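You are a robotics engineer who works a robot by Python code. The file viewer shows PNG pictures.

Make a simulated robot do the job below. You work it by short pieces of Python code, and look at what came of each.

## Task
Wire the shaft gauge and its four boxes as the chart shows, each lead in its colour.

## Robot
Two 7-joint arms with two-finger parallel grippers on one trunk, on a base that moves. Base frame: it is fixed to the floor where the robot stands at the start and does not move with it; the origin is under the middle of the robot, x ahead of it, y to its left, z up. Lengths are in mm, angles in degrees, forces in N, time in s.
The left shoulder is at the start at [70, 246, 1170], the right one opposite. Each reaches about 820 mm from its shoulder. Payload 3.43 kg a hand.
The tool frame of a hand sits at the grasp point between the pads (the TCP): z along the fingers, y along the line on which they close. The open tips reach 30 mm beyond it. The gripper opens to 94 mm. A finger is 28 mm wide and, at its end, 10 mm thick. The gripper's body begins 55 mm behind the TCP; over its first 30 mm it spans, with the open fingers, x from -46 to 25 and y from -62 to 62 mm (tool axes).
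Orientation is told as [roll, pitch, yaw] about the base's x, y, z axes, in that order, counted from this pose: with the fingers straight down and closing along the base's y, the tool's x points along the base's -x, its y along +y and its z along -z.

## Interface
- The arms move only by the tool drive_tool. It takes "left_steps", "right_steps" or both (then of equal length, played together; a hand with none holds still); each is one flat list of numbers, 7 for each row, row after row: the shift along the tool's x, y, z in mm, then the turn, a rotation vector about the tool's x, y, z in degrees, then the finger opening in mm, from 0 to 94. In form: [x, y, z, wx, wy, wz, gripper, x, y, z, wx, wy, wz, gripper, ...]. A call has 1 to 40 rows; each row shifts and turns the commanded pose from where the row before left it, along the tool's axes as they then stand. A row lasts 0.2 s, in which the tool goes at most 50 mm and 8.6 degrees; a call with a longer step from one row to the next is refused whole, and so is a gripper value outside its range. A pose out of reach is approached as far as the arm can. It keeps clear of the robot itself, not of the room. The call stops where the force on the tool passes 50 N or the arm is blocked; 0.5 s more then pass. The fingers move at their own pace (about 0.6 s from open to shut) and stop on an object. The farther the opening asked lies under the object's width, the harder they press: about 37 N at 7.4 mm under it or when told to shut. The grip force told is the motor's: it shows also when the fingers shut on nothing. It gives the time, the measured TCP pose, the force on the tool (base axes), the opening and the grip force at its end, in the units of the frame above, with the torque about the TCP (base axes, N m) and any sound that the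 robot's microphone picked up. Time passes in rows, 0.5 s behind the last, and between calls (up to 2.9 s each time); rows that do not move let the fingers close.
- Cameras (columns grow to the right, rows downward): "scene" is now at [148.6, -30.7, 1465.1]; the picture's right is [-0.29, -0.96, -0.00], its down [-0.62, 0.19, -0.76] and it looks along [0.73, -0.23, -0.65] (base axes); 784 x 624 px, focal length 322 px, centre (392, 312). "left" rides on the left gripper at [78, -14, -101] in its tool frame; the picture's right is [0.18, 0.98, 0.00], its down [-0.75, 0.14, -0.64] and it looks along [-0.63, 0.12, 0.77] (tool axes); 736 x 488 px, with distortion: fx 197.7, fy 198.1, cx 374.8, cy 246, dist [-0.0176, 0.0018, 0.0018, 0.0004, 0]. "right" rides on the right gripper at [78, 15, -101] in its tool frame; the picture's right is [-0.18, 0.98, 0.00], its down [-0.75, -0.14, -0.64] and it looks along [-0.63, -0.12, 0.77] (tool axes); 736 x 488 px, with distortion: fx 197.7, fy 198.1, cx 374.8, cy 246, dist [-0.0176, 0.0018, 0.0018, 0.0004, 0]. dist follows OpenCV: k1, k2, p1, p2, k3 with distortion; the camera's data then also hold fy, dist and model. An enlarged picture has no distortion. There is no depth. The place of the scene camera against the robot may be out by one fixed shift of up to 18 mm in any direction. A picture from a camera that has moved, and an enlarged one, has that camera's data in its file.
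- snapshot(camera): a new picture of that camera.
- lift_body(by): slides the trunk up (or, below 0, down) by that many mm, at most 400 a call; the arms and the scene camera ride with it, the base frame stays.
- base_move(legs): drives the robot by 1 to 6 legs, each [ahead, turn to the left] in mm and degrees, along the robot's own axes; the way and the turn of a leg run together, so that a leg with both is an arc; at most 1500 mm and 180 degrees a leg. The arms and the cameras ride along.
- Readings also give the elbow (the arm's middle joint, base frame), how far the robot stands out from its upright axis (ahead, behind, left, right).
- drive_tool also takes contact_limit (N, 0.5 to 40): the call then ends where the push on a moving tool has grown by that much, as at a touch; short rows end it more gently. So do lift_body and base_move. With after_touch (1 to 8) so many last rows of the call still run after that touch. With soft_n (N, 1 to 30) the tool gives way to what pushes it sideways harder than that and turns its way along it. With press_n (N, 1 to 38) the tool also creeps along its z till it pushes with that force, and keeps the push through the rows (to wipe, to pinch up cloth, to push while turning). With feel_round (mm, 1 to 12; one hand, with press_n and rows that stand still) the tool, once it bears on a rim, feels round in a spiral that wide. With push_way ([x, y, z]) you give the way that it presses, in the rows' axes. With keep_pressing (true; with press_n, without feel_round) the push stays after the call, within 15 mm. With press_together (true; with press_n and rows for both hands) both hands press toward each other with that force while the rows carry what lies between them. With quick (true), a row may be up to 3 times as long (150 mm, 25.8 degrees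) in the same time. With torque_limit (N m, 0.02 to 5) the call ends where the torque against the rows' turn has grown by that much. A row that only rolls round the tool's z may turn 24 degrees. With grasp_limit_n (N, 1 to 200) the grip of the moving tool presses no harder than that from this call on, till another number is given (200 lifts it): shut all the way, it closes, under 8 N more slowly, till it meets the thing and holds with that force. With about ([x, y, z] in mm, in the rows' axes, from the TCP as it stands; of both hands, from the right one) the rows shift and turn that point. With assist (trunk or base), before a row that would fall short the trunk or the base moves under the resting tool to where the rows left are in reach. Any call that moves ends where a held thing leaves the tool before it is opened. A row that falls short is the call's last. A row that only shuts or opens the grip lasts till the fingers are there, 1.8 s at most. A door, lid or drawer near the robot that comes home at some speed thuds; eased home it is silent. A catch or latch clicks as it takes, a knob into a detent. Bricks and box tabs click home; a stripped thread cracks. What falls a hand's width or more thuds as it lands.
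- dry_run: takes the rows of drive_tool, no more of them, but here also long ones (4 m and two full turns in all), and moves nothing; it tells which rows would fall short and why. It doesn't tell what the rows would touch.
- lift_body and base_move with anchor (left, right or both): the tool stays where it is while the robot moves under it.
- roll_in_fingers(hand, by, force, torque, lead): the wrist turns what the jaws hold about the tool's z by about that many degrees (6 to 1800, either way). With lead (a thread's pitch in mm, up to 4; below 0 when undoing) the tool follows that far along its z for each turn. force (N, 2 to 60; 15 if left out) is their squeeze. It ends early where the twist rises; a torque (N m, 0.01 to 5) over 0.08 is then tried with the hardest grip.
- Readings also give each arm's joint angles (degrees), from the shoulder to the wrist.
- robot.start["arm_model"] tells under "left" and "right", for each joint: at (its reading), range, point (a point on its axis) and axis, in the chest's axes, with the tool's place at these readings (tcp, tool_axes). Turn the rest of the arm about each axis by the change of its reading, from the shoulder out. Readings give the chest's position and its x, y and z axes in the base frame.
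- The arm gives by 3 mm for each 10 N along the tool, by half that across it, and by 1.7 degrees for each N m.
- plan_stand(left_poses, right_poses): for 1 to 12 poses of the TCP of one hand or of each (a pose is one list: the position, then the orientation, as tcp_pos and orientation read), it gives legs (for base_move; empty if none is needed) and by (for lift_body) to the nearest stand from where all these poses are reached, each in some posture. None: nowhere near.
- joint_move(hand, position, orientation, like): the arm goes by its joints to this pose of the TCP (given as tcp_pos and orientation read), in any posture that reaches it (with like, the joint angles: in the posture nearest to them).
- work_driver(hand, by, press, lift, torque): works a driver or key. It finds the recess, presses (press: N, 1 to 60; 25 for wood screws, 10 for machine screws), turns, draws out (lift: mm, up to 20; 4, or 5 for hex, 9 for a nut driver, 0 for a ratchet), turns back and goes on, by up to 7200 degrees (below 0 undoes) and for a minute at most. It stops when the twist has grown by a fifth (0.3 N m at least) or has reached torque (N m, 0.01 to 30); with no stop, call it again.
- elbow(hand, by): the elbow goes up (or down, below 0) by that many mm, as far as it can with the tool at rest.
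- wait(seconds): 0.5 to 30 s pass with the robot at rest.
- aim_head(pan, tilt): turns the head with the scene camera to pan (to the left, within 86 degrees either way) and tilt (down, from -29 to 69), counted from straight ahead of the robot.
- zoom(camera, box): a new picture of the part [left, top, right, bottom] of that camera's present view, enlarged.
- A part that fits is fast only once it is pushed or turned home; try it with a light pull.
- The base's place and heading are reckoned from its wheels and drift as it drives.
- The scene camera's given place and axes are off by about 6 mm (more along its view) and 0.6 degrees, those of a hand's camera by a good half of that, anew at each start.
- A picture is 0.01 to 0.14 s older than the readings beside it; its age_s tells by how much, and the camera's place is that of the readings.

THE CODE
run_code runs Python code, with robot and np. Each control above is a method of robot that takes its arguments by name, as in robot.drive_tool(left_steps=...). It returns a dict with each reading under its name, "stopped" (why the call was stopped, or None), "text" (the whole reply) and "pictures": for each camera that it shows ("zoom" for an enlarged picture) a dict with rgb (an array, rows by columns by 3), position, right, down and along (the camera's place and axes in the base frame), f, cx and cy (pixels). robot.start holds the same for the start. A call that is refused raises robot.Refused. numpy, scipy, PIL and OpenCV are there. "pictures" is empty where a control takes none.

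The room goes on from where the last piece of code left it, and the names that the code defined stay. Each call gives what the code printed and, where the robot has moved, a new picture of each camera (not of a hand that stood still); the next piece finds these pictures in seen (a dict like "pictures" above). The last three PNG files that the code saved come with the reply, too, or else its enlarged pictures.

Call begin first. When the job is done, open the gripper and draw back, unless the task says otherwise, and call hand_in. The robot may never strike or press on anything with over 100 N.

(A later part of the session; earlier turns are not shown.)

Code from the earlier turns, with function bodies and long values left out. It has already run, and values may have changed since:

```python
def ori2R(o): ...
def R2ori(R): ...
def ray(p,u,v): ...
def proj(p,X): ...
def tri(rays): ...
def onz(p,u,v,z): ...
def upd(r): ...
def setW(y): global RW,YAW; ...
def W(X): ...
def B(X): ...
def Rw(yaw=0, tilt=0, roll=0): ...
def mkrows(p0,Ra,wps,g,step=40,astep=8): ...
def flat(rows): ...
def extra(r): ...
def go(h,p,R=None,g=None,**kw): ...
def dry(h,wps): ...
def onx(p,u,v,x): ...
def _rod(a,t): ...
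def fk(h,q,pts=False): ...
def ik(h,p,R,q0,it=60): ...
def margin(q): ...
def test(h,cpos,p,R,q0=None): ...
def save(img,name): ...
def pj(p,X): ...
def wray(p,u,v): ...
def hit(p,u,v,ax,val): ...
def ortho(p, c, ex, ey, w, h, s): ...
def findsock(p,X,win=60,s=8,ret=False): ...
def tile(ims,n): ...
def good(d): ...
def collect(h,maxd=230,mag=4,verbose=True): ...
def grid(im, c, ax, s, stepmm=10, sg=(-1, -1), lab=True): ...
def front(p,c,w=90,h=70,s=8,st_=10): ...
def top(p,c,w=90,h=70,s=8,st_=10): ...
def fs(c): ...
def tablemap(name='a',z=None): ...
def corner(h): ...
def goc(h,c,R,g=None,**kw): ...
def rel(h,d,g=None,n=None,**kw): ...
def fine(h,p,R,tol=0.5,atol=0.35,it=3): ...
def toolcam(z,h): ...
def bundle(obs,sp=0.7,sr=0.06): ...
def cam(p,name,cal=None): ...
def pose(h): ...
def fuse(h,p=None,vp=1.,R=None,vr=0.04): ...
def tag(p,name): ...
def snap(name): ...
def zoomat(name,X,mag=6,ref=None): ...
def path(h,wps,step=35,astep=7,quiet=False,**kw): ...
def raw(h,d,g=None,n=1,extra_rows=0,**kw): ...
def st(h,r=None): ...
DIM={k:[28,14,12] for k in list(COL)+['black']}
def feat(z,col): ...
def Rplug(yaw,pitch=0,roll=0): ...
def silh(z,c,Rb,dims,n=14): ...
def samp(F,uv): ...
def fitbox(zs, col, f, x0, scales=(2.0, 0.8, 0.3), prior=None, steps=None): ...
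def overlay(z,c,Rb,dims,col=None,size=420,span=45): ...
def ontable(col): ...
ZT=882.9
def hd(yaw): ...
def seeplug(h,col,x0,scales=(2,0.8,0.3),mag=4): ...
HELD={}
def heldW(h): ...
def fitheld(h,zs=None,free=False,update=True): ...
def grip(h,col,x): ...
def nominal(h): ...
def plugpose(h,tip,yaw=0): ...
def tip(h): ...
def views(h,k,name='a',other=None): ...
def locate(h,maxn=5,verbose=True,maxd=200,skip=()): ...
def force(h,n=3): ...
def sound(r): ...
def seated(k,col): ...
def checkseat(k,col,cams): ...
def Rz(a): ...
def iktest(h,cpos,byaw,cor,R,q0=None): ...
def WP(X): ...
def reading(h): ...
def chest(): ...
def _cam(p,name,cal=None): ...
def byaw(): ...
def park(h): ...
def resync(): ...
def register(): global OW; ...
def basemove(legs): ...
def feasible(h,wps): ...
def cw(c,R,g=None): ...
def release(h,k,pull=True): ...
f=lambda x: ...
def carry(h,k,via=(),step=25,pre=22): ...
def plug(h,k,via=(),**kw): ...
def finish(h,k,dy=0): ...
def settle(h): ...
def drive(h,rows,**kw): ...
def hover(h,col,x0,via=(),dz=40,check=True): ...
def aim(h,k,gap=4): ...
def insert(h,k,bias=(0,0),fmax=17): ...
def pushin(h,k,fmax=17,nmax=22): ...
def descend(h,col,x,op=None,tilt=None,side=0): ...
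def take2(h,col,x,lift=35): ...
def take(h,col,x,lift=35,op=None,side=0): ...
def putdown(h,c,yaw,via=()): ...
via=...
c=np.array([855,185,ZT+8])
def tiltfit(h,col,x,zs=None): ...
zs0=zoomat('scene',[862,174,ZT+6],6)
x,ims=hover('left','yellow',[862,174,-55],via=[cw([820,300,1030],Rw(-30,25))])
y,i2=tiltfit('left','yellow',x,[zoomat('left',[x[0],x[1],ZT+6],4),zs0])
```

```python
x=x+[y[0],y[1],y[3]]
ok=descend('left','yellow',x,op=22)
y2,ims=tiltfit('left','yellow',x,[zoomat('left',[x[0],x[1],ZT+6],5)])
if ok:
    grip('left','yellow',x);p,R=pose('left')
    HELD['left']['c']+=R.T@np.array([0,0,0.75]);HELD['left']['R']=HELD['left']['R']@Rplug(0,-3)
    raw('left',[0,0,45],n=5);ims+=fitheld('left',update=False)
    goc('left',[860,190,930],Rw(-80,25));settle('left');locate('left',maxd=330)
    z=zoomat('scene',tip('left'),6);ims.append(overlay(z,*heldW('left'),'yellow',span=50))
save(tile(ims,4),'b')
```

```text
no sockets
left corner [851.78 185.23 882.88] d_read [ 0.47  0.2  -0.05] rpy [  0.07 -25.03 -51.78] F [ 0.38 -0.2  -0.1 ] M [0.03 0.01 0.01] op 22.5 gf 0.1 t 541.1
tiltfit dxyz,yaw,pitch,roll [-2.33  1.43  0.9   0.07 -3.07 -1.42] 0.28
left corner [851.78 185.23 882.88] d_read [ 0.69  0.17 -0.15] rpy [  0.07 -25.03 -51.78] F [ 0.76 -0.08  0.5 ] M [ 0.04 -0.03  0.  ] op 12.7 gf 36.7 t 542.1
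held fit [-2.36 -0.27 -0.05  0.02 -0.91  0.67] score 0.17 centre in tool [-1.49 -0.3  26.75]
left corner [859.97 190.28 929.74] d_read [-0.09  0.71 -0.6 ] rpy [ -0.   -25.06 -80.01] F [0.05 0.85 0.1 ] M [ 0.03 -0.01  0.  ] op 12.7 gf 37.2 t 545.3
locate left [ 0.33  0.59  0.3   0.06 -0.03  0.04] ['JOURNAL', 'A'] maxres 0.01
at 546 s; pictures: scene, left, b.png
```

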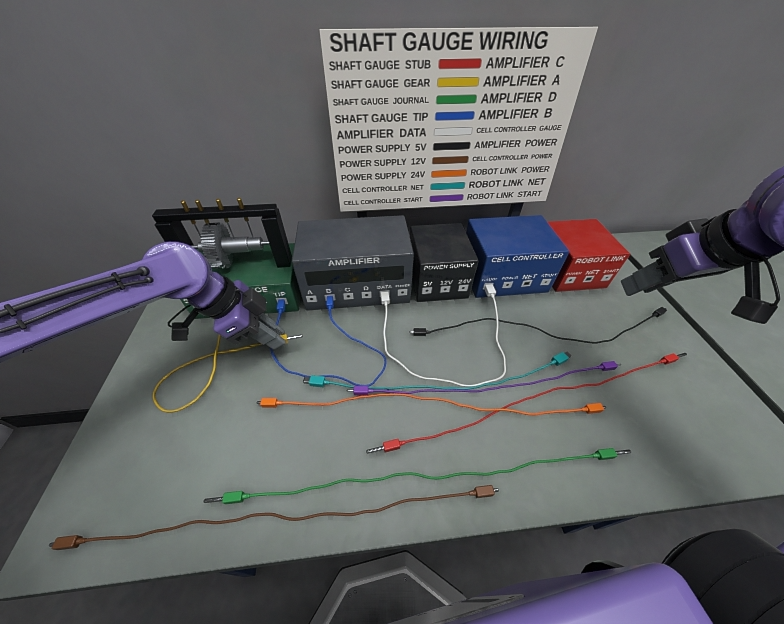

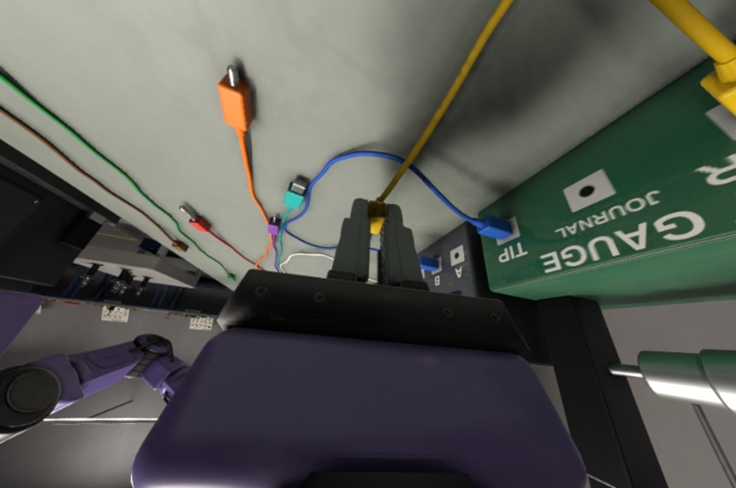

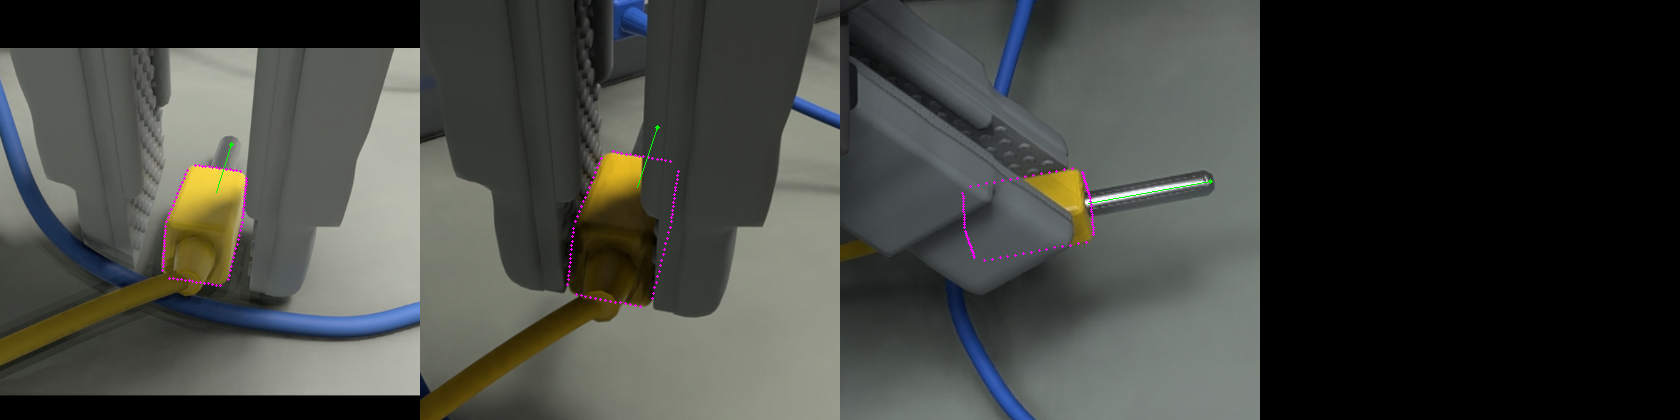

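```python
Rk=HELD['left']['R'].copy();fitheld('left');HELD['left']['R']=Rk;HELD['left']['c'][1]=0
res=plug('left','A',[cw([890,140,945],Rw(-35,27))])
```

```text
held fit [-2.08 -0.28 -0.05  0.2  -0.9   0.67] score 0.19 centre in tool [-1.53 -0.28 26.86]
left corner [909.08 126.15 920.48] d_read [-0.15 -0.15  1.45] rpy [  0.03 -28.12  -0.08] F [-0.35  0.1  -0.4 ] M [-0.02  0.04  0.02] op 12.7 gf 36.9 t 549.7
tip-sock [-9.55 -0.44  0.68]
tip-sock [-6.45  0.82 -0.75]
tip-sock [-3.28 -0.67  0.16]
tip-sock [-4.18 -0.54 -0.23]
held fit [-0.06 -0.39 -0.05  0.85 -0.8   1.72] score 0.16 centre in tool [-1.45 -0.39 26.88]
   [0.5 0.1 0.1] [-3.  -1.1  1.4] [-0.   -0.02 -0.06]
   [ 2.  -0.2  0.4] [-1.7 -1.9  1.4] [-0.05 -0.03 -0.11]
   [ 3.5 -0.7  0.8] [ 0.1 -0.2  0.2] [ 0.02 -0.03 -0.01]
   [ 5.  -0.7  0.8] [-0.6  0.1  0.5] [0.04 0.02 0.03]
   [ 9.5 -0.7  0.8] [-2.4  1.   0.1] [0.05 0.04 0.1 ]
   [14.  -0.7  0.8] [-2.3  0.4  0.2] [0.03 0.07 0.02]
   [18.5 -0.7  0.8] [-7.  -0.1  0.2] [0.02 0.18 0.  ]
   [23.  -0.7  0.8] [-11.    1.7   0.3] [0.02 0.26 0.08]
   [24.5 -0.3  0.8] [-7.8  1.  -0.7] [0.05 0.21 0.05]
   [26.  -0.3  0.8] [-7.9  0.7  0.9] [0.03 0.16 0.  ]
   [27.5 -0.3  0.8] [-8.1  0.4  1.1] [-0.    0.15  0.01]
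   [29.  -0.3  0.8] [-8.3  1.1  1.2] [0.06 0.12 0.08]
   >> heard: snap
   [30.5 -0.3  1. ] [-7.8  0.6  0.1] [0.04 0.19 0.04]
   [32.  -0.3  1. ] [-11.6   1.5  -0.2] [ 0.03  0.21 -0.01]
   [33.5  0.1  1. ] [-14.7   1.6  -0.6] [0.02 0.27 0.01]
   [35.   0.5  1. ] [-16.    0.2  -1. ] [0.05 0.33 0.01]
   [36.5  0.5  1. ] [-20.2   1.2  -0.7] [0.05 0.34 0.05]
snap True unloaded depth 28.8 of 28.5
home
at 575 s; pictures: scene, right, left, b.png
```

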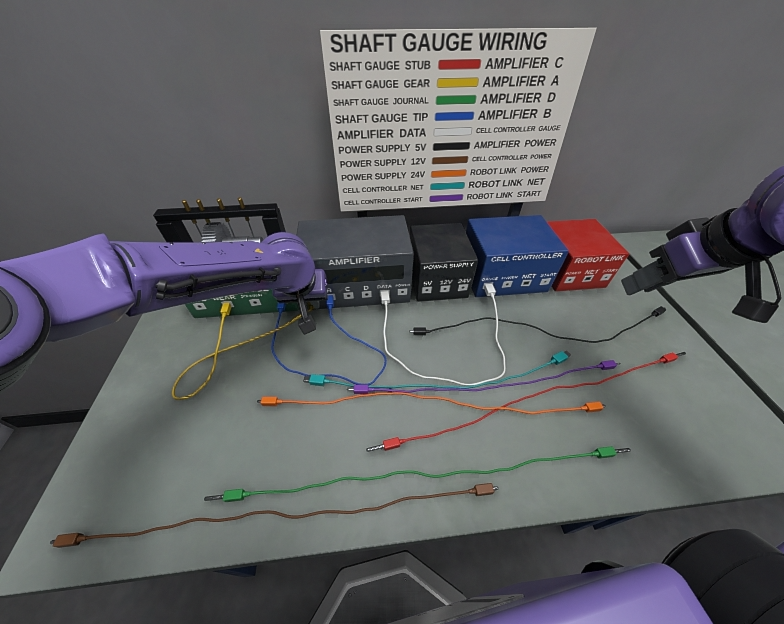

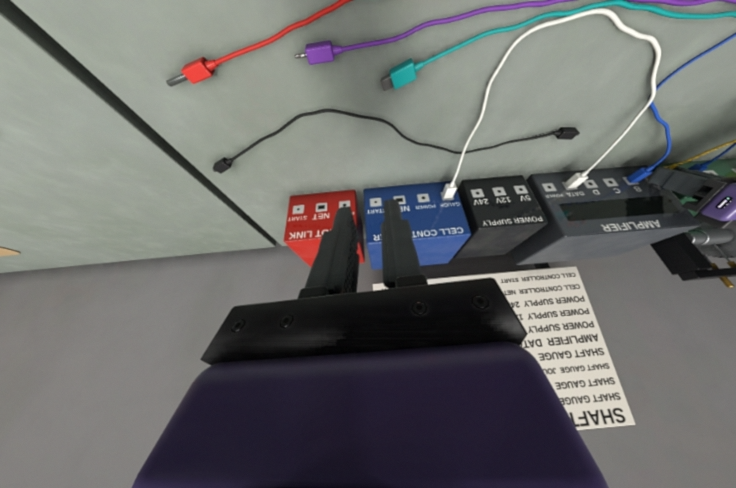

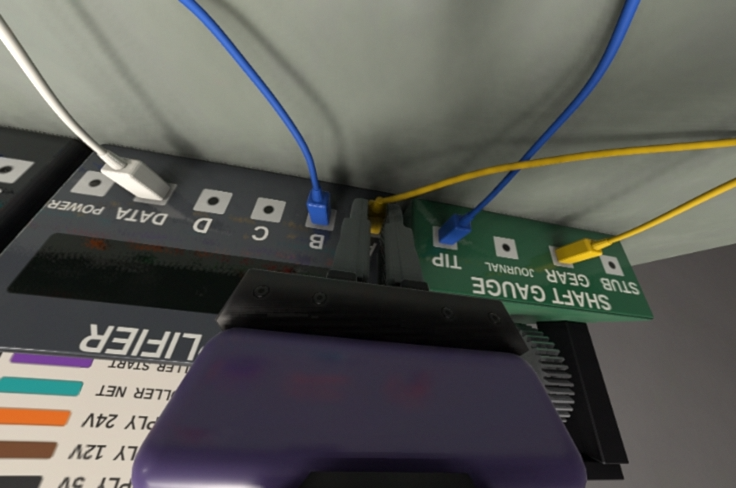

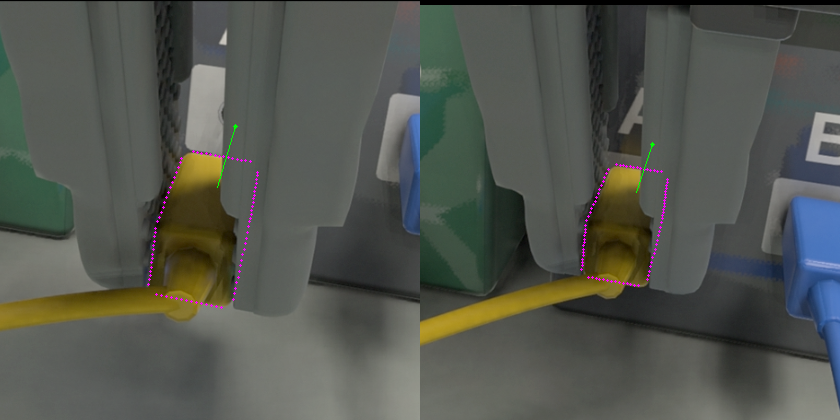

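```python
ims=finish('left','A')
park('left')
ims+=checkseat('A','yellow',['scene'])
save(tile(ims,3),'a')
x,ims=hover('right','black',[890,-110,87],via=[cw([830,-250,1040],Rw(45,25))])
i2=take('right','black',x,lift=40)
save(tile(ims+i2,4),'b')
```

```text
pull [ 3.48 -2.63 -0.16] 25.2888892378553
left corner [913.92 127.74 958.45] d_read [ 1.31  0.63 -0.12] rpy [ -0.09 -28.     0.12] F [-0.36 -0.53 -0.2 ] M [-0.    0.01  0.01] op 19.7 gf 0.0 t 583.3
locate left [ 0.25  0.16 -0.24  0.05  0.01  0.01] ['D', 'JOURNAL'] maxres 0.01
seat A yellow [ 0.32 -0.02  0.04 -0.84] score 0.27
seat A yellow [ 0.92 -0.26 -0.02 -7.45] score 0.33
plug scene black [ 890.84 -109.28   84.09] score 0.68
right corner [ 888.44 -131.48  923.16] d_read [-0.41 -1.55  0.67] rpy [  0.   -25.    84.09] F [-0.05  0.51 -0.2 ] M [-0.02 -0.03  0.01] op 25.9 gf 0.0 t 592.2
q [110.3, 50.8, 56.5, 93.1, -40.4, -64.1, -32.7]
locate right [-0.5  -2.   -0.32 -0.12  0.03 -0.1 ] ['24V', '12V', '5V'] maxres 0.05
plug right black [ 890.38 -109.6    83.48] score 0.38
locate right [ 0.16 -1.23  0.25  0.07 -0.01 -0.05] ['12V', '5V'] maxres 0.05
right corner [ 889.27 -124.43  883.11] d_read [-0.42  0.19  0.32] rpy [ -0.15 -25.15  83.52] F [-0.19 -0.06  0.2 ] M [0.01 0.   0.01] op 23.6 gf 0.1 t 598.4
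plug right black [ 891.6  -109.8    77.52] score 0.24
shift since hover [ 1.22 -0.2  -5.96]
right corner [ 889.27 -124.43  883.11] d_read [-0.39  0.41  0.42] rpy [ -0.15 -25.15  83.52] F [0.07 0.13 0.1 ] M [ 0.03 -0.01  0.01] op 12.9 gf 37.3 t 599.4
right corner [ 889.11 -124.27  922.92] d_read [-1.47  1.53 -1.78] rpy [ -0.15 -25.15  83.52] F [ 0.33  0.63 -0.2 ] M [-0.01 -0.01 -0.02] op 12.9 gf 36.9 t 600.9
held fit [ 0.25  0.39 -0.07  0.31 -1.15 -0.4 ] score 0.34 centre in tool [-3.99  0.35 29.16]
at 601 s; pictures: scene, right, left, a.png, b.png
```

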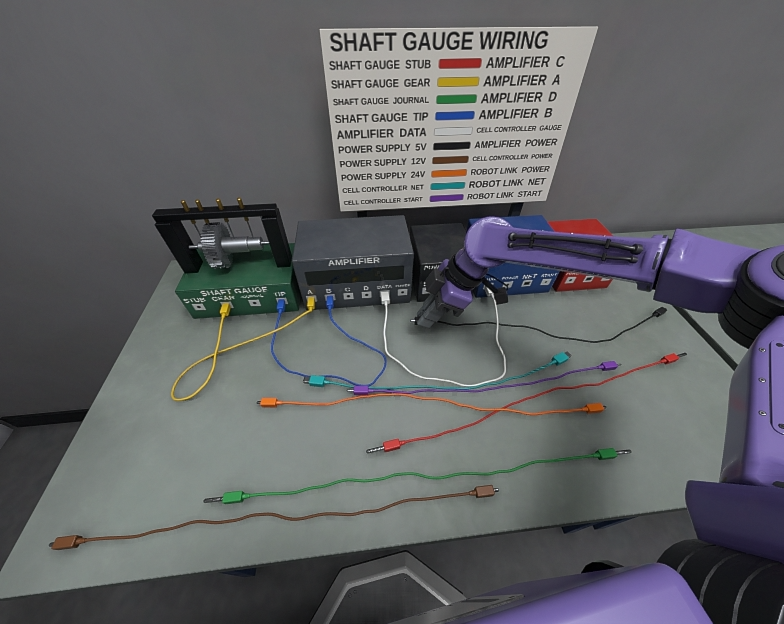

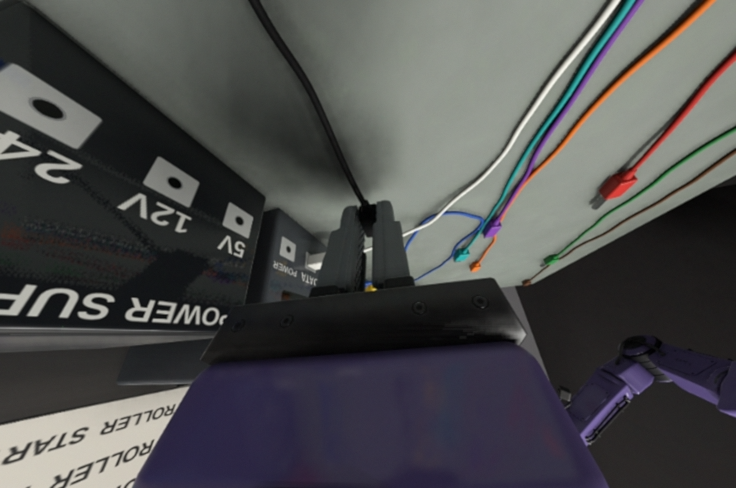

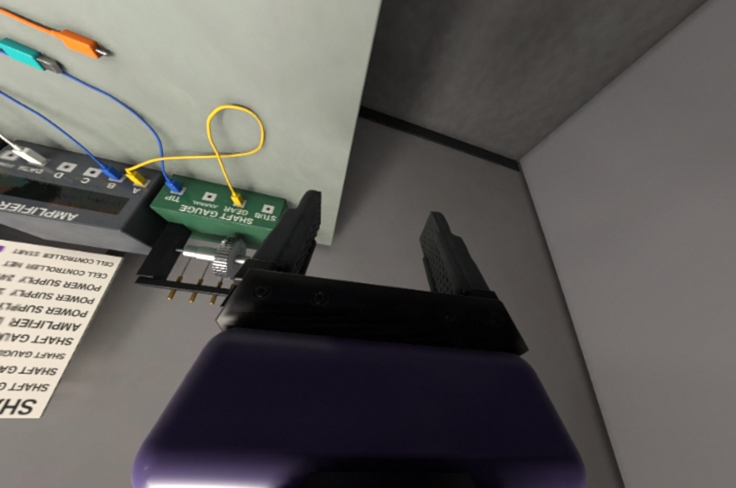

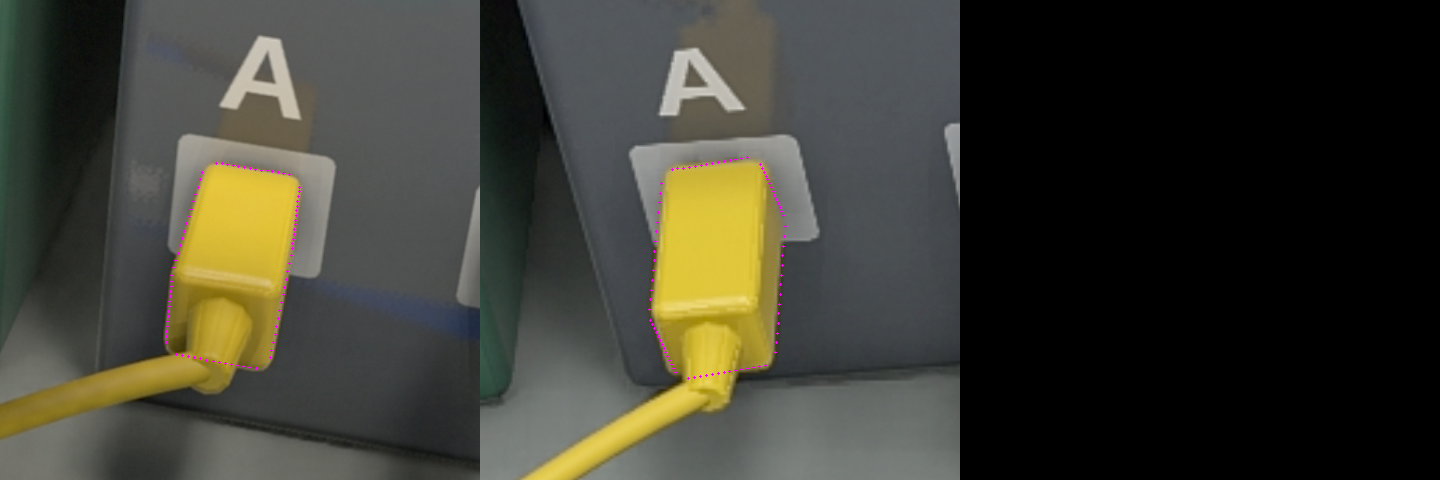

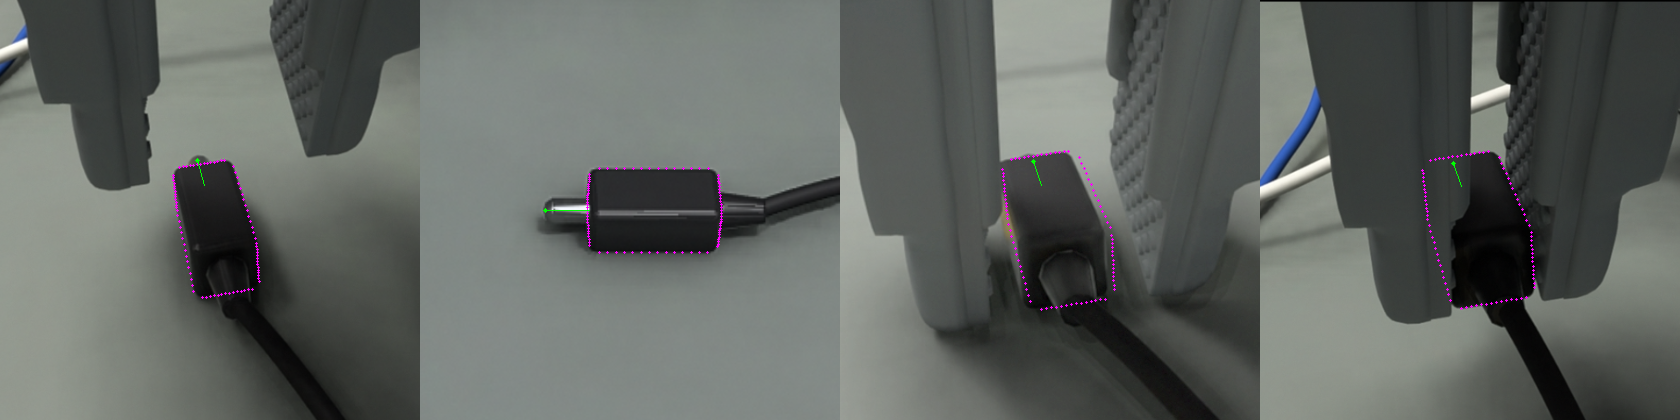

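```python
def done(h,k,res,pk=True):
    if res!='home': print('NOT HOME');return
    col=HELD[h]['col'];ims=finish(h,k)
    if pk: park(h);ims+=checkseat(k,col,['scene'])
    save(tile(ims,3),'b')
res=plug('right','APOW',[cw([910,-100,935],Rw(40,25))])
done('right','APOW',res);tablemap();None
```

```text
right corner [924.63 -81.21 920.9 ] d_read [-0.28  0.35  0.23] rpy [ -0.   -25.21  -0.12] F [-0.12  0.38 -0.6 ] M [ 0.    0.03 -0.03] op 12.9 gf 36.6 t 605.1
tip-sock [-11.35  -0.71   1.24]
tip-sock [-5.86  1.05 -0.48]
tip-sock [-4.06  0.49 -0.29]
held fit [ 0.06  0.37 -0.08  0.41 -1.14 -0.  ] score 0.21 centre in tool [-3.95  0.37 29.27]
   >> stopped in row 1 (right hand): the force on the tool changed by as much as was asked; the commanded pose now lies on the row's line, as far alon
   [ 2.2 -0.3  0.2] [-1.7  0.5  0.9] [-0.    0.01  0.  ]
   [ 3.7 -0.3  0.2] [-3.  -0.2  1.5] [ 0.    0.03 -0.02]
   [ 5.2 -0.3  0.5] [-3.4 -0.5 -0.1] [ 0.    0.09 -0.02]
   [ 6.7 -0.3  0.5] [-4.7 -0.3  0.3] [-0.    0.15 -0.01]
   [ 8.2 -0.3  0.5] [-5.6 -0.8 -0.6] [-0.02  0.24 -0.05]
   [ 9.7 -0.3  0.5] [-8.2 -1.4  0.2] [-0.03  0.24 -0.1 ]
   [11.2 -0.6  0.5] [-10.   -0.6   0.1] [ 0.01  0.24 -0.01]
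   [12.7 -0.6  0.5] [-7.5  0.2 -0. ] [ 0.01  0.2  -0.03]
   >> heard: snap
   [14.2 -0.6  0.5] [-8.3  0.3 -0.1] [0.01 0.27 0.01]
   [15.7 -0.6  0.5] [-10.3   0.3  -0.1] [ 0.    0.26 -0.02]
   [17.2 -0.6  0.5] [-14.6   0.   -0.6] [-0.01  0.31 -0.03]
   [18.7 -0.6  0.5] [-16.5   0.2  -0.6] [ 0.01  0.38 -0.02]
   [20.2 -0.6  0.5] [-20.4  -1.5  -0.3] [-0.01  0.45 -0.06]
snap True unloaded depth 12.4 of 9.5
home
pull [ 1.54  2.33 -0.32] 6.752923427250948
right corner [911.54 -81.7  959.66] d_read [ 1.18 -0.18  0.87] rpy [  0.16 -24.97   0.17] F [0.61 0.4  0.2 ] M [0. 0. 0.] op 19.8 gf 0.0 t 634.0
locate right [-0.08  0.04  1.36  0.02 -0.08 -0.03] ['5V', 'C', '24V'] maxres 0.05
seat APOW black [ 0.64 -0.43 -0.22 -3.3 ] score 0.23
seat APOW black [ 0.87 -0.34  0.03 -4.62] score 0.30
at 638 s; pictures: scene, right, b.png, a.png
```

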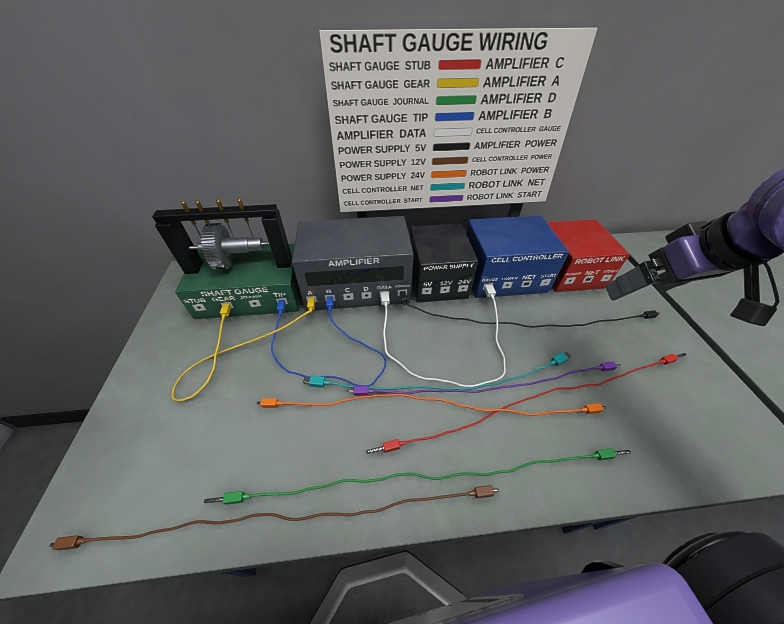

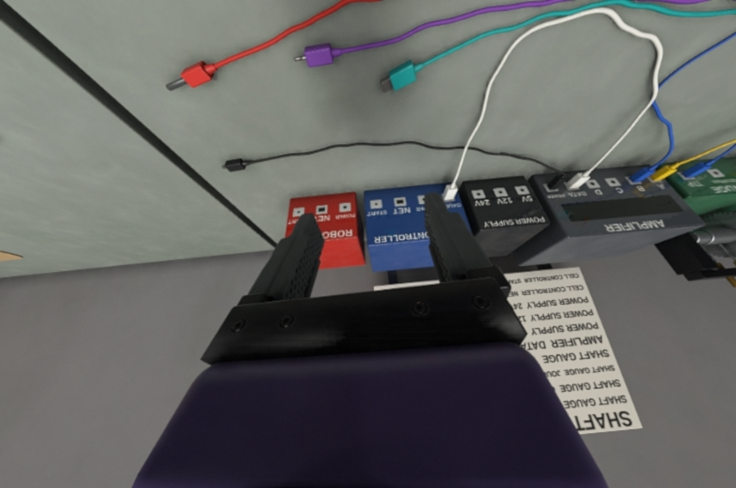

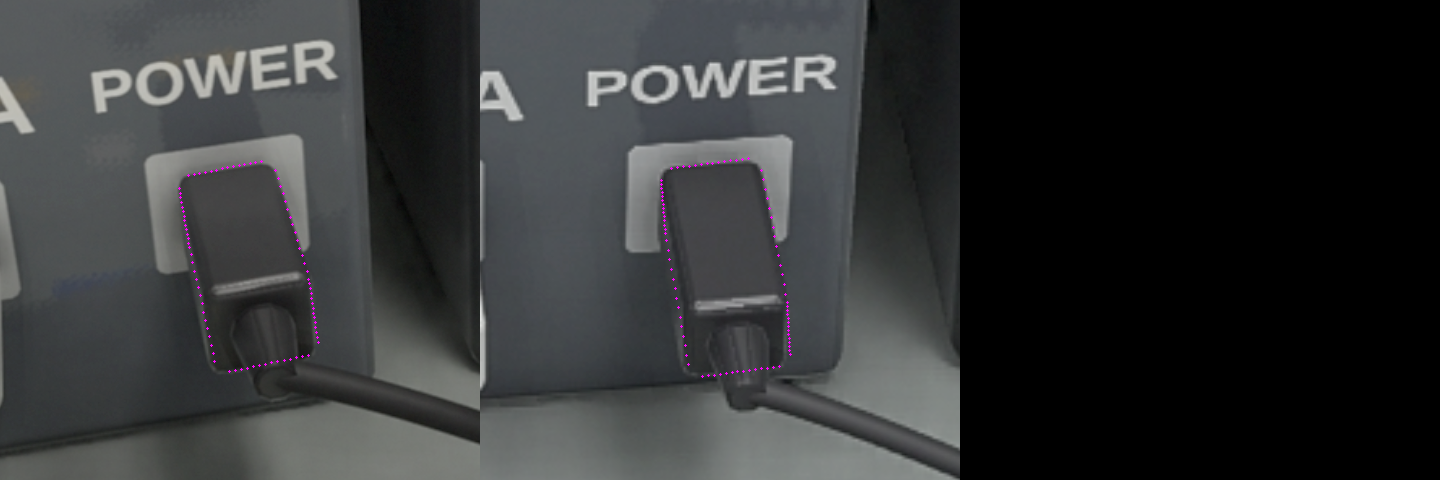

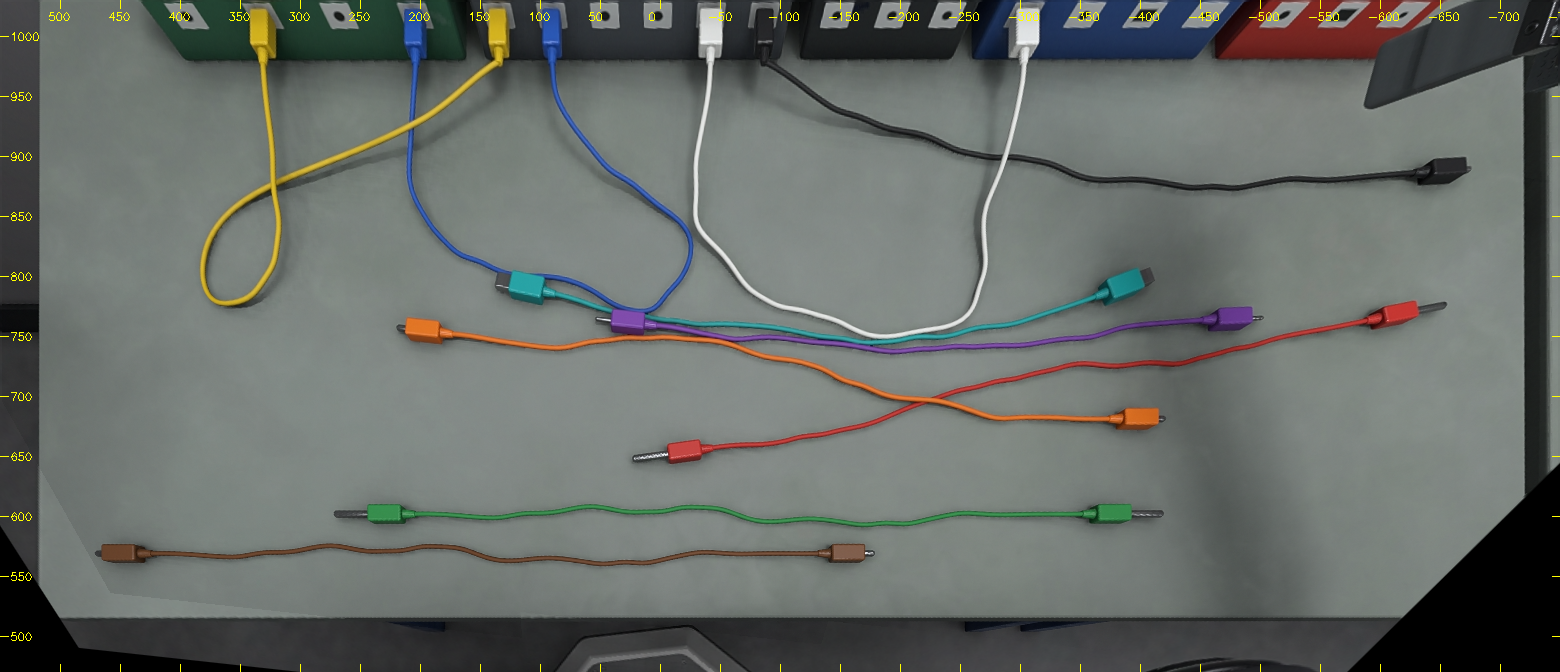

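```python
x,ims=hover('right','black',[888,-652,-88],via=[cw([820,-560,1030],Rw(-45,25))])
i2=take('right','black',x,lift=40)
save(tile(ims+i2,4),'a')
if i2:
    res=plug('right','5V',[cw([880,-540,1010],Rw(-55,25)),cw([860,-350,1020],Rw(0,25)),cw([840,-190,980],Rw(25,25)),cw([860,-140,940],Rw(0,25))])
    done('right','5V',res);tablemap()
```

```text
plug scene black [ 888.25 -653.11  -87.22] score 0.73
right corner [ 886.93 -631.6   922.74] d_read [-0.66 -0.41 -0.41] rpy [  0.   -25.   -87.22] F [-0.51 -0.05  0.  ] M [-0.06  0.    0.  ] op 25.8 gf 0.0 t 643.1
q [117.9, 65.2, 35.9, 57.5, -67.0, -82.2, 108.9]
locate right [-0.54 -0.09 -0.47  0.07  0.03 -0.02] ['RSTART'] maxres 0.01
plug right black [ 888.13 -652.04  -87.  ] score 0.30
locate right [ 0.05  0.01  0.07 -0.01 -0.    0.  ] ['RSTART'] maxres 0.00
right corner [ 887.45 -638.21  882.78] d_read [ 0.24 -0.95 -0.14] rpy [ -0.01 -24.91 -86.96] F [-0.33 -0.63 -0.2 ] M [-0.   -0.02 -0.03] op 22.9 gf 0.0 t 649.0
plug right black [ 888.93 -652.54  -83.76] score 0.17
shift since hover [ 0.79 -0.51  3.24]
right corner [ 887.45 -638.21  882.78] d_read [ 0.37 -1.01 -0.34] rpy [ -0.01 -24.91 -86.96] F [-0.46 -0.88 -0.2 ] M [ 0.02  0.01 -0.05] op 12.9 gf 37.2 t 650.0
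right corner [ 887.5  -638.37  922.76] d_read [ 0.41 -1.46 -0.13] rpy [ -0.01 -24.91 -86.96] F [ 0.54 -0.04 -1.1 ] M [ 0.02  0.02 -0.02] op 12.9 gf 36.6 t 651.4
held fit [ 0.46  0.17 -0.05  0.39 -0.34 -0.33] score 0.26 centre in tool [-4.39  0.16 29.12]
right corner [ 924.78 -138.68  919.34] d_read [-0.47  0.29 -0.8 ] rpy [  0. -25.  -0.] F [-0.85  0.36 -1.2 ] M [-0.03 -0.02  0.01] op 12.9 gf 36.7 t 659.2
tip-sock [-11.92  -0.83  -0.52]
tip-sock [-5.37  0.06  1.53]
tip-sock [-5.11  0.08  0.41]
held fit [ 0.67  0.17 -0.07  0.21 -0.87 -0.83] score 0.21 centre in tool [-4.29  0.17 28.96]
   [ 0.5  0.  -0.4] [-1.5  0.3 -0.5] [0.   0.06 0.01]
   [ 2.   0.  -0.4] [-3.2 -0.1 -0.8] [ 0.02  0.07 -0.02]
   [ 3.5  0.  -0.4] [-3.8  1.7 -0.5] [0.04 0.13 0.04]
   [ 5.   0.4 -0.4] [-4.9  0.7 -0.2] [0.03 0.15 0.03]
   [ 6.5  0.4 -0.4] [-6.6  0.3 -0.1] [ 0.01  0.15 -0.03]
   [ 8.   0.4 -0.4] [-8.7 -1.1  0.6] [-0.02  0.22 -0.05]
   [ 9.5  0.2 -0.4] [-9.8 -0.1 -1.9] [-0.    0.28 -0.03]
   >> ['heard: snap']
   [11.   0.2 -0.9] [-7.4 -1.1 -0.2] [-0.02  0.2  -0.03]
   [12.5 -0.1 -0.9] [-8.  -0.6 -0.4] [-0.01  0.23 -0.01]
   [14.  -0.1 -0.9] [-10.5  -0.3  -0.1] [ 0.01  0.27 -0.02]
   [15.5 -0.1 -0.9] [-16.   -1.5  -1.2] [-0.04  0.32  0.  ]
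   [17.  -0.5 -1.2] [-17.9  -0.7  -0.9] [-0.01  0.37  0.01]
snap True unloaded depth 10.2 of 9.5
home
pull [ 4.04 -0.52  0.04] 6.790877182723875
right corner [ 910.48 -139.79  957.44] d_read [-0.47 -0.94 -0.31] rpy [  0.16 -25.07  -0.08] F [ 0.42 -1.34 -0.6 ] M [ 0.01 -0.02  0.  ] op 19.9 gf 0.1 t 685.1
locate right [ 0.02 -0.13  0.06  0.07 -0.   -0.02] ['12V', 'D'] maxres 0.00
seat 5V black [ 0.88 -0.12 -0.41 -1.42] score 0.22
seat 5V black [ 1.05 -0.02 -0.11 -0.71] score 0.21
at 689 s; pictures: scene, right, b.png, a.png
```

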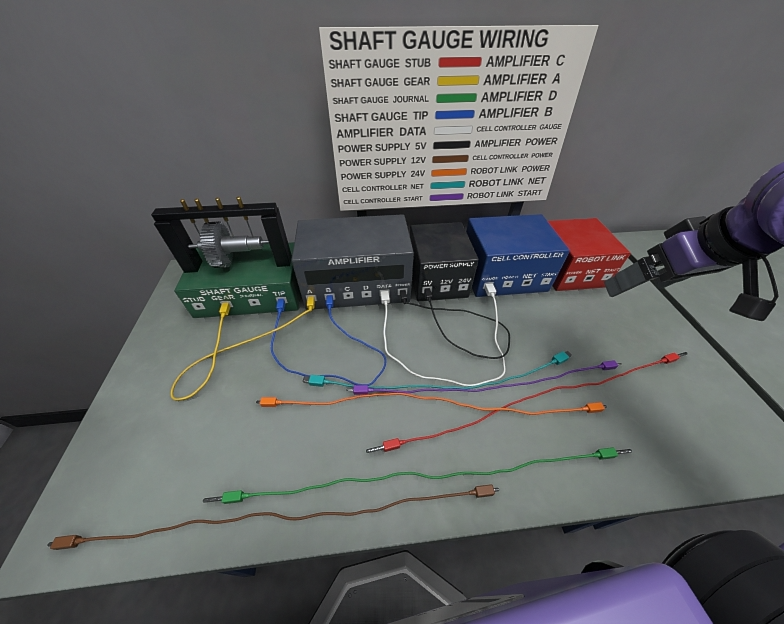

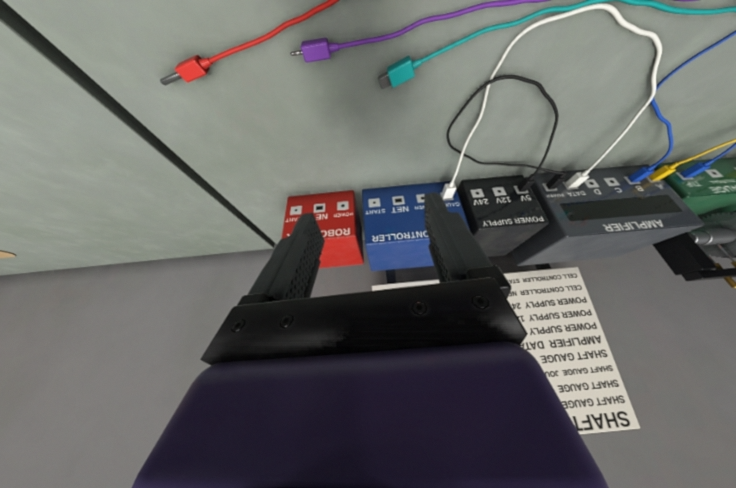

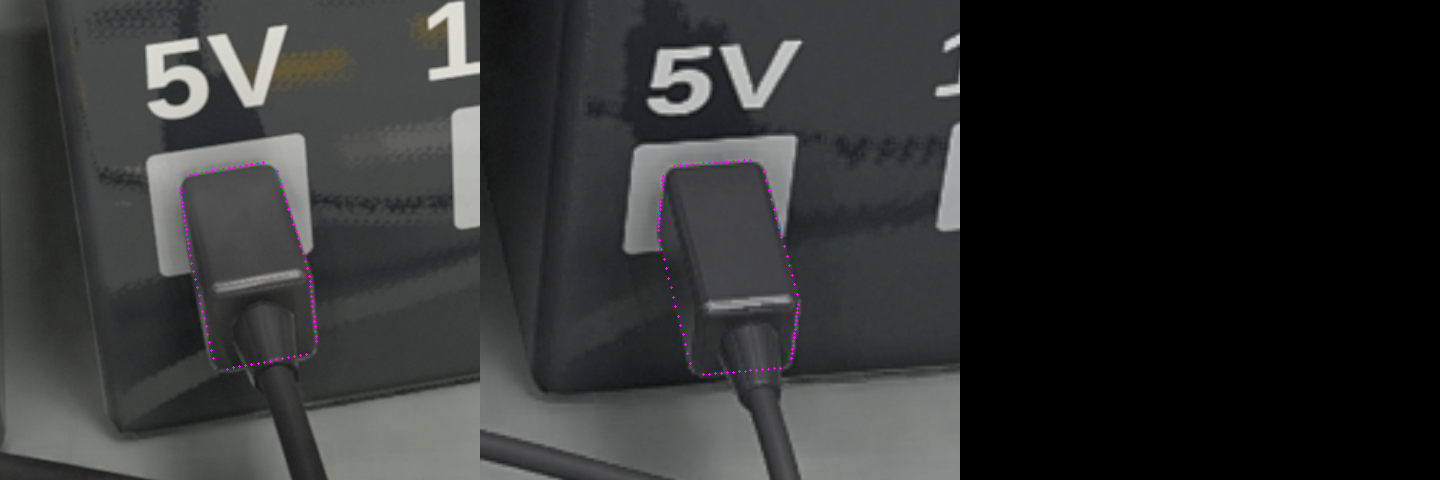

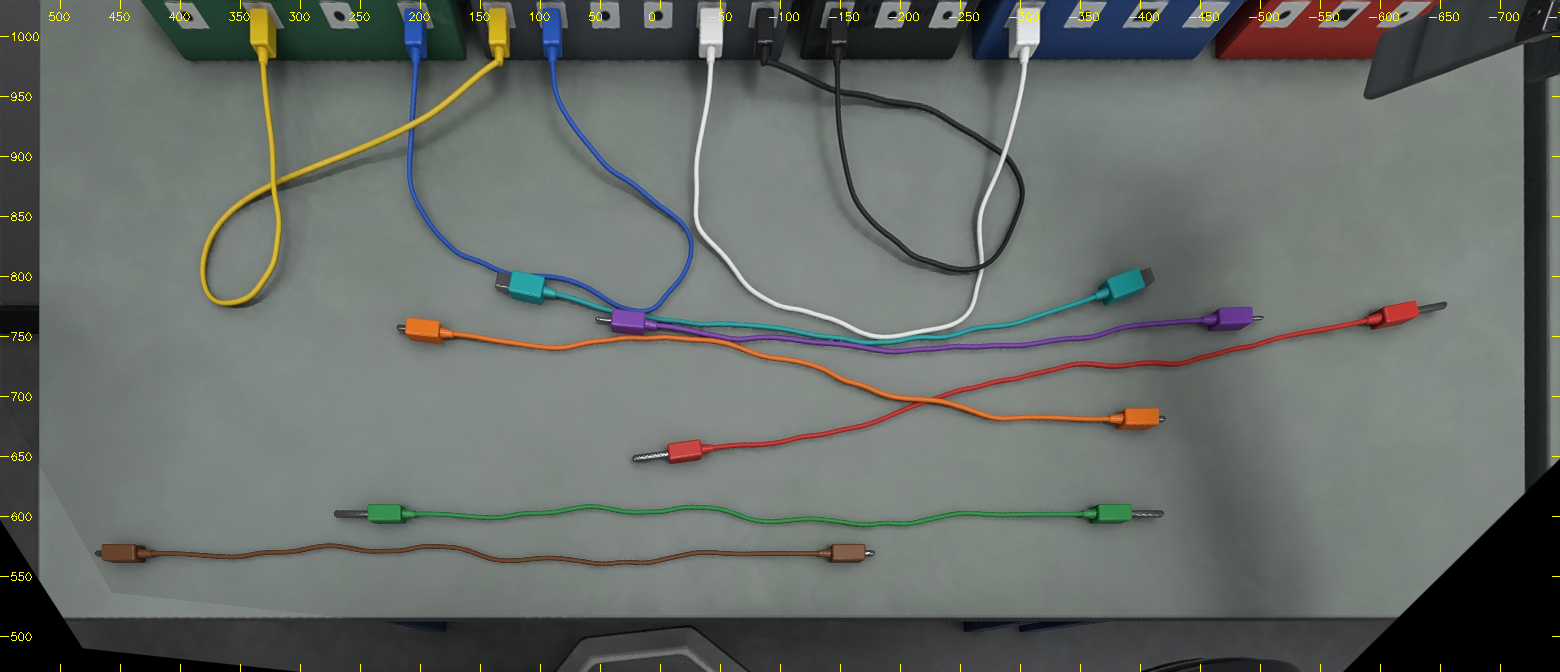

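```python
def hook(h,p0,p1,yaw=0,op=0,via=()):
    R=Rw(yaw,35);wps=list(via)+[cw([p0[0],p0[1],935],R,op),cw([p0[0],p0[1],897],R)]
    t=feasible(h,wps+[cw([p1[0],p1[1],884],R)])
    if not t.startswith('every'): print(t);return
    path(h,wps[:-1],quiet=True);settle(h);snap(h);path(h,wps[-1:],quiet=True);settle(h);snap(h)
    r=goc(h,[p0[0],p0[1],883.6],R,contact_limit=3,step=3,quiet=True)
    if r['stopped']:
        if corner(h)[2]>884.5: st(h);raw(h,[0,0,30],n=3);return
        raw(h,[0,0,0.8])
    z=corner(h)[2];goc(h,[p1[0],p1[1],z],R,contact_limit=5,step=5)
    d=np.array([p0[0]-p1[0],p0[1]-p1[1],0.]);d*=3/np.linalg.norm(d);raw(h,d+[0,0,15],n=2);raw(h,[0,0,25],n=2)
hook('left',[750,75],[703,75],via=[cw([760,200,1020],Rw(0,35))])
hook('left',[789,76],[764,76])
park('left')
c=np.array([770,70,ZT+8]);save(top(zoomat('scene',c,3.5),c,340,170,4,20),'a')
```

```text
left corner [702.57  74.76 883.36] d_read [-1.73 -0.98  0.04] rpy [ -0. -35.   0.] F [ 0.15 -0.48  0.5 ] M [ 0.06  0.03 -0.05] op 0.0 gf 29.0 t 698.5
left corner [763.97  76.36 883.59] d_read [-0.15  2.15 -0.39] rpy [ -0. -35.   0.] F [ 0.17 -1.2   1.5 ] M [ 0.02  0.02 -0.01] op 0.0 gf 28.7 t 706.3
at 712 s; pictures: scene, left, a.png
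```

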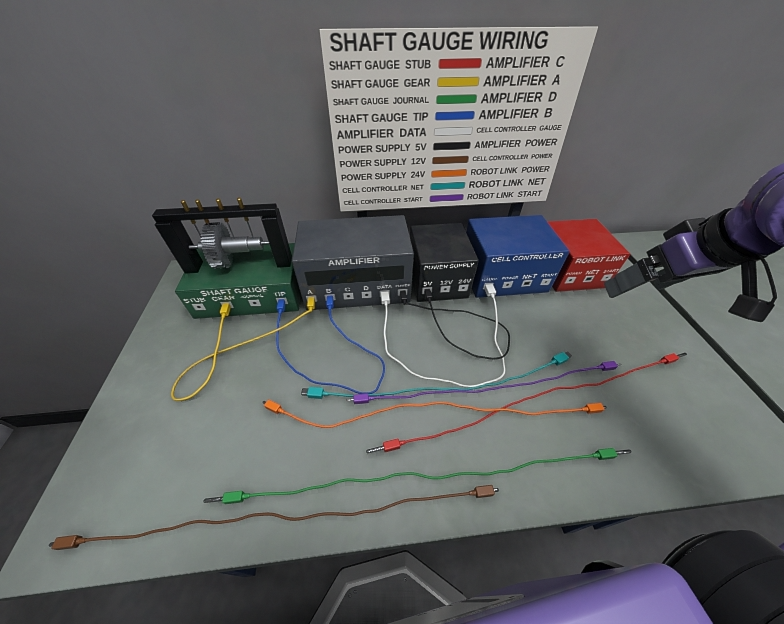

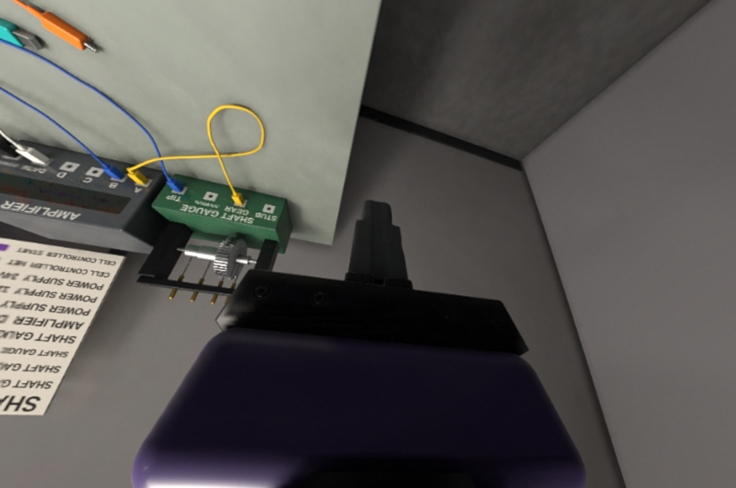

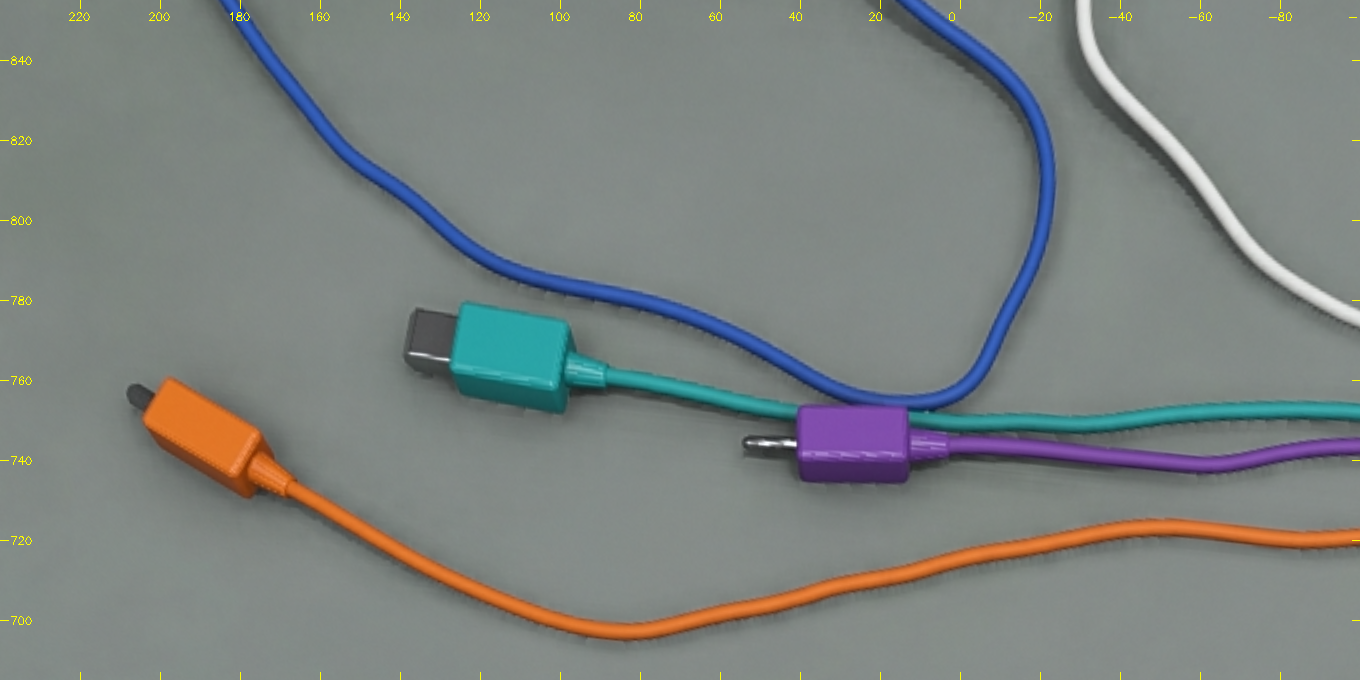

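```python
zs0=zoomat('scene',[766,116,ZT+6],6)
x,ims=hover('right','teal',[766.5,112,83],via=[cw([760,-100,1040],Rw(50,25))])
zb=zoomat('right',[x[0],x[1],ZT+6],4)
f=lambda x:(np.array([x[0],x[1],ZT+x[5]/2]),Rplug(x[2]),x[3:6])
xx,s=fitbox([zs0,zb],'teal',f,[*x,27.5,17,13.3],scales=(0.8,0.3,0.3),steps=[1,1,3,1,1,1]);print(xx,s)
c=np.array([xx[0],xx[1]+8,ZT+xx[5]/2+4])
save(tile([overlay(zs0,*f(xx),'teal',span=35),overlay(zb,*f(xx),'teal',span=35),top(zs0,c,60,50,8,5)],3),'a')
```

```text
plug scene teal [766.27 111.98  79.48] score 0.36
right corner [762.42  91.25 923.24] d_read [0.29 1.57 0.89] rpy [  0.   -25.    79.48] F [-0.02  0.73 -0.5 ] M [-0.03  0.01 -0.01] op 29.4 gf 0.0 t 717.0
q [111.0, 24.4, 61.6, 108.3, -66.6, -47.9, 17.5]
locate right [ 0.25 -0.6   0.34 -0.11 -0.04 -0.06] ['C'] maxres 0.01
plug right teal [765.39 110.8   79.74] score 0.32
[765.43 111.29  79.93  28.14  16.55  15.3 ] 0.2967407021799333
at 717 s; pictures: scene, right, a.png
```

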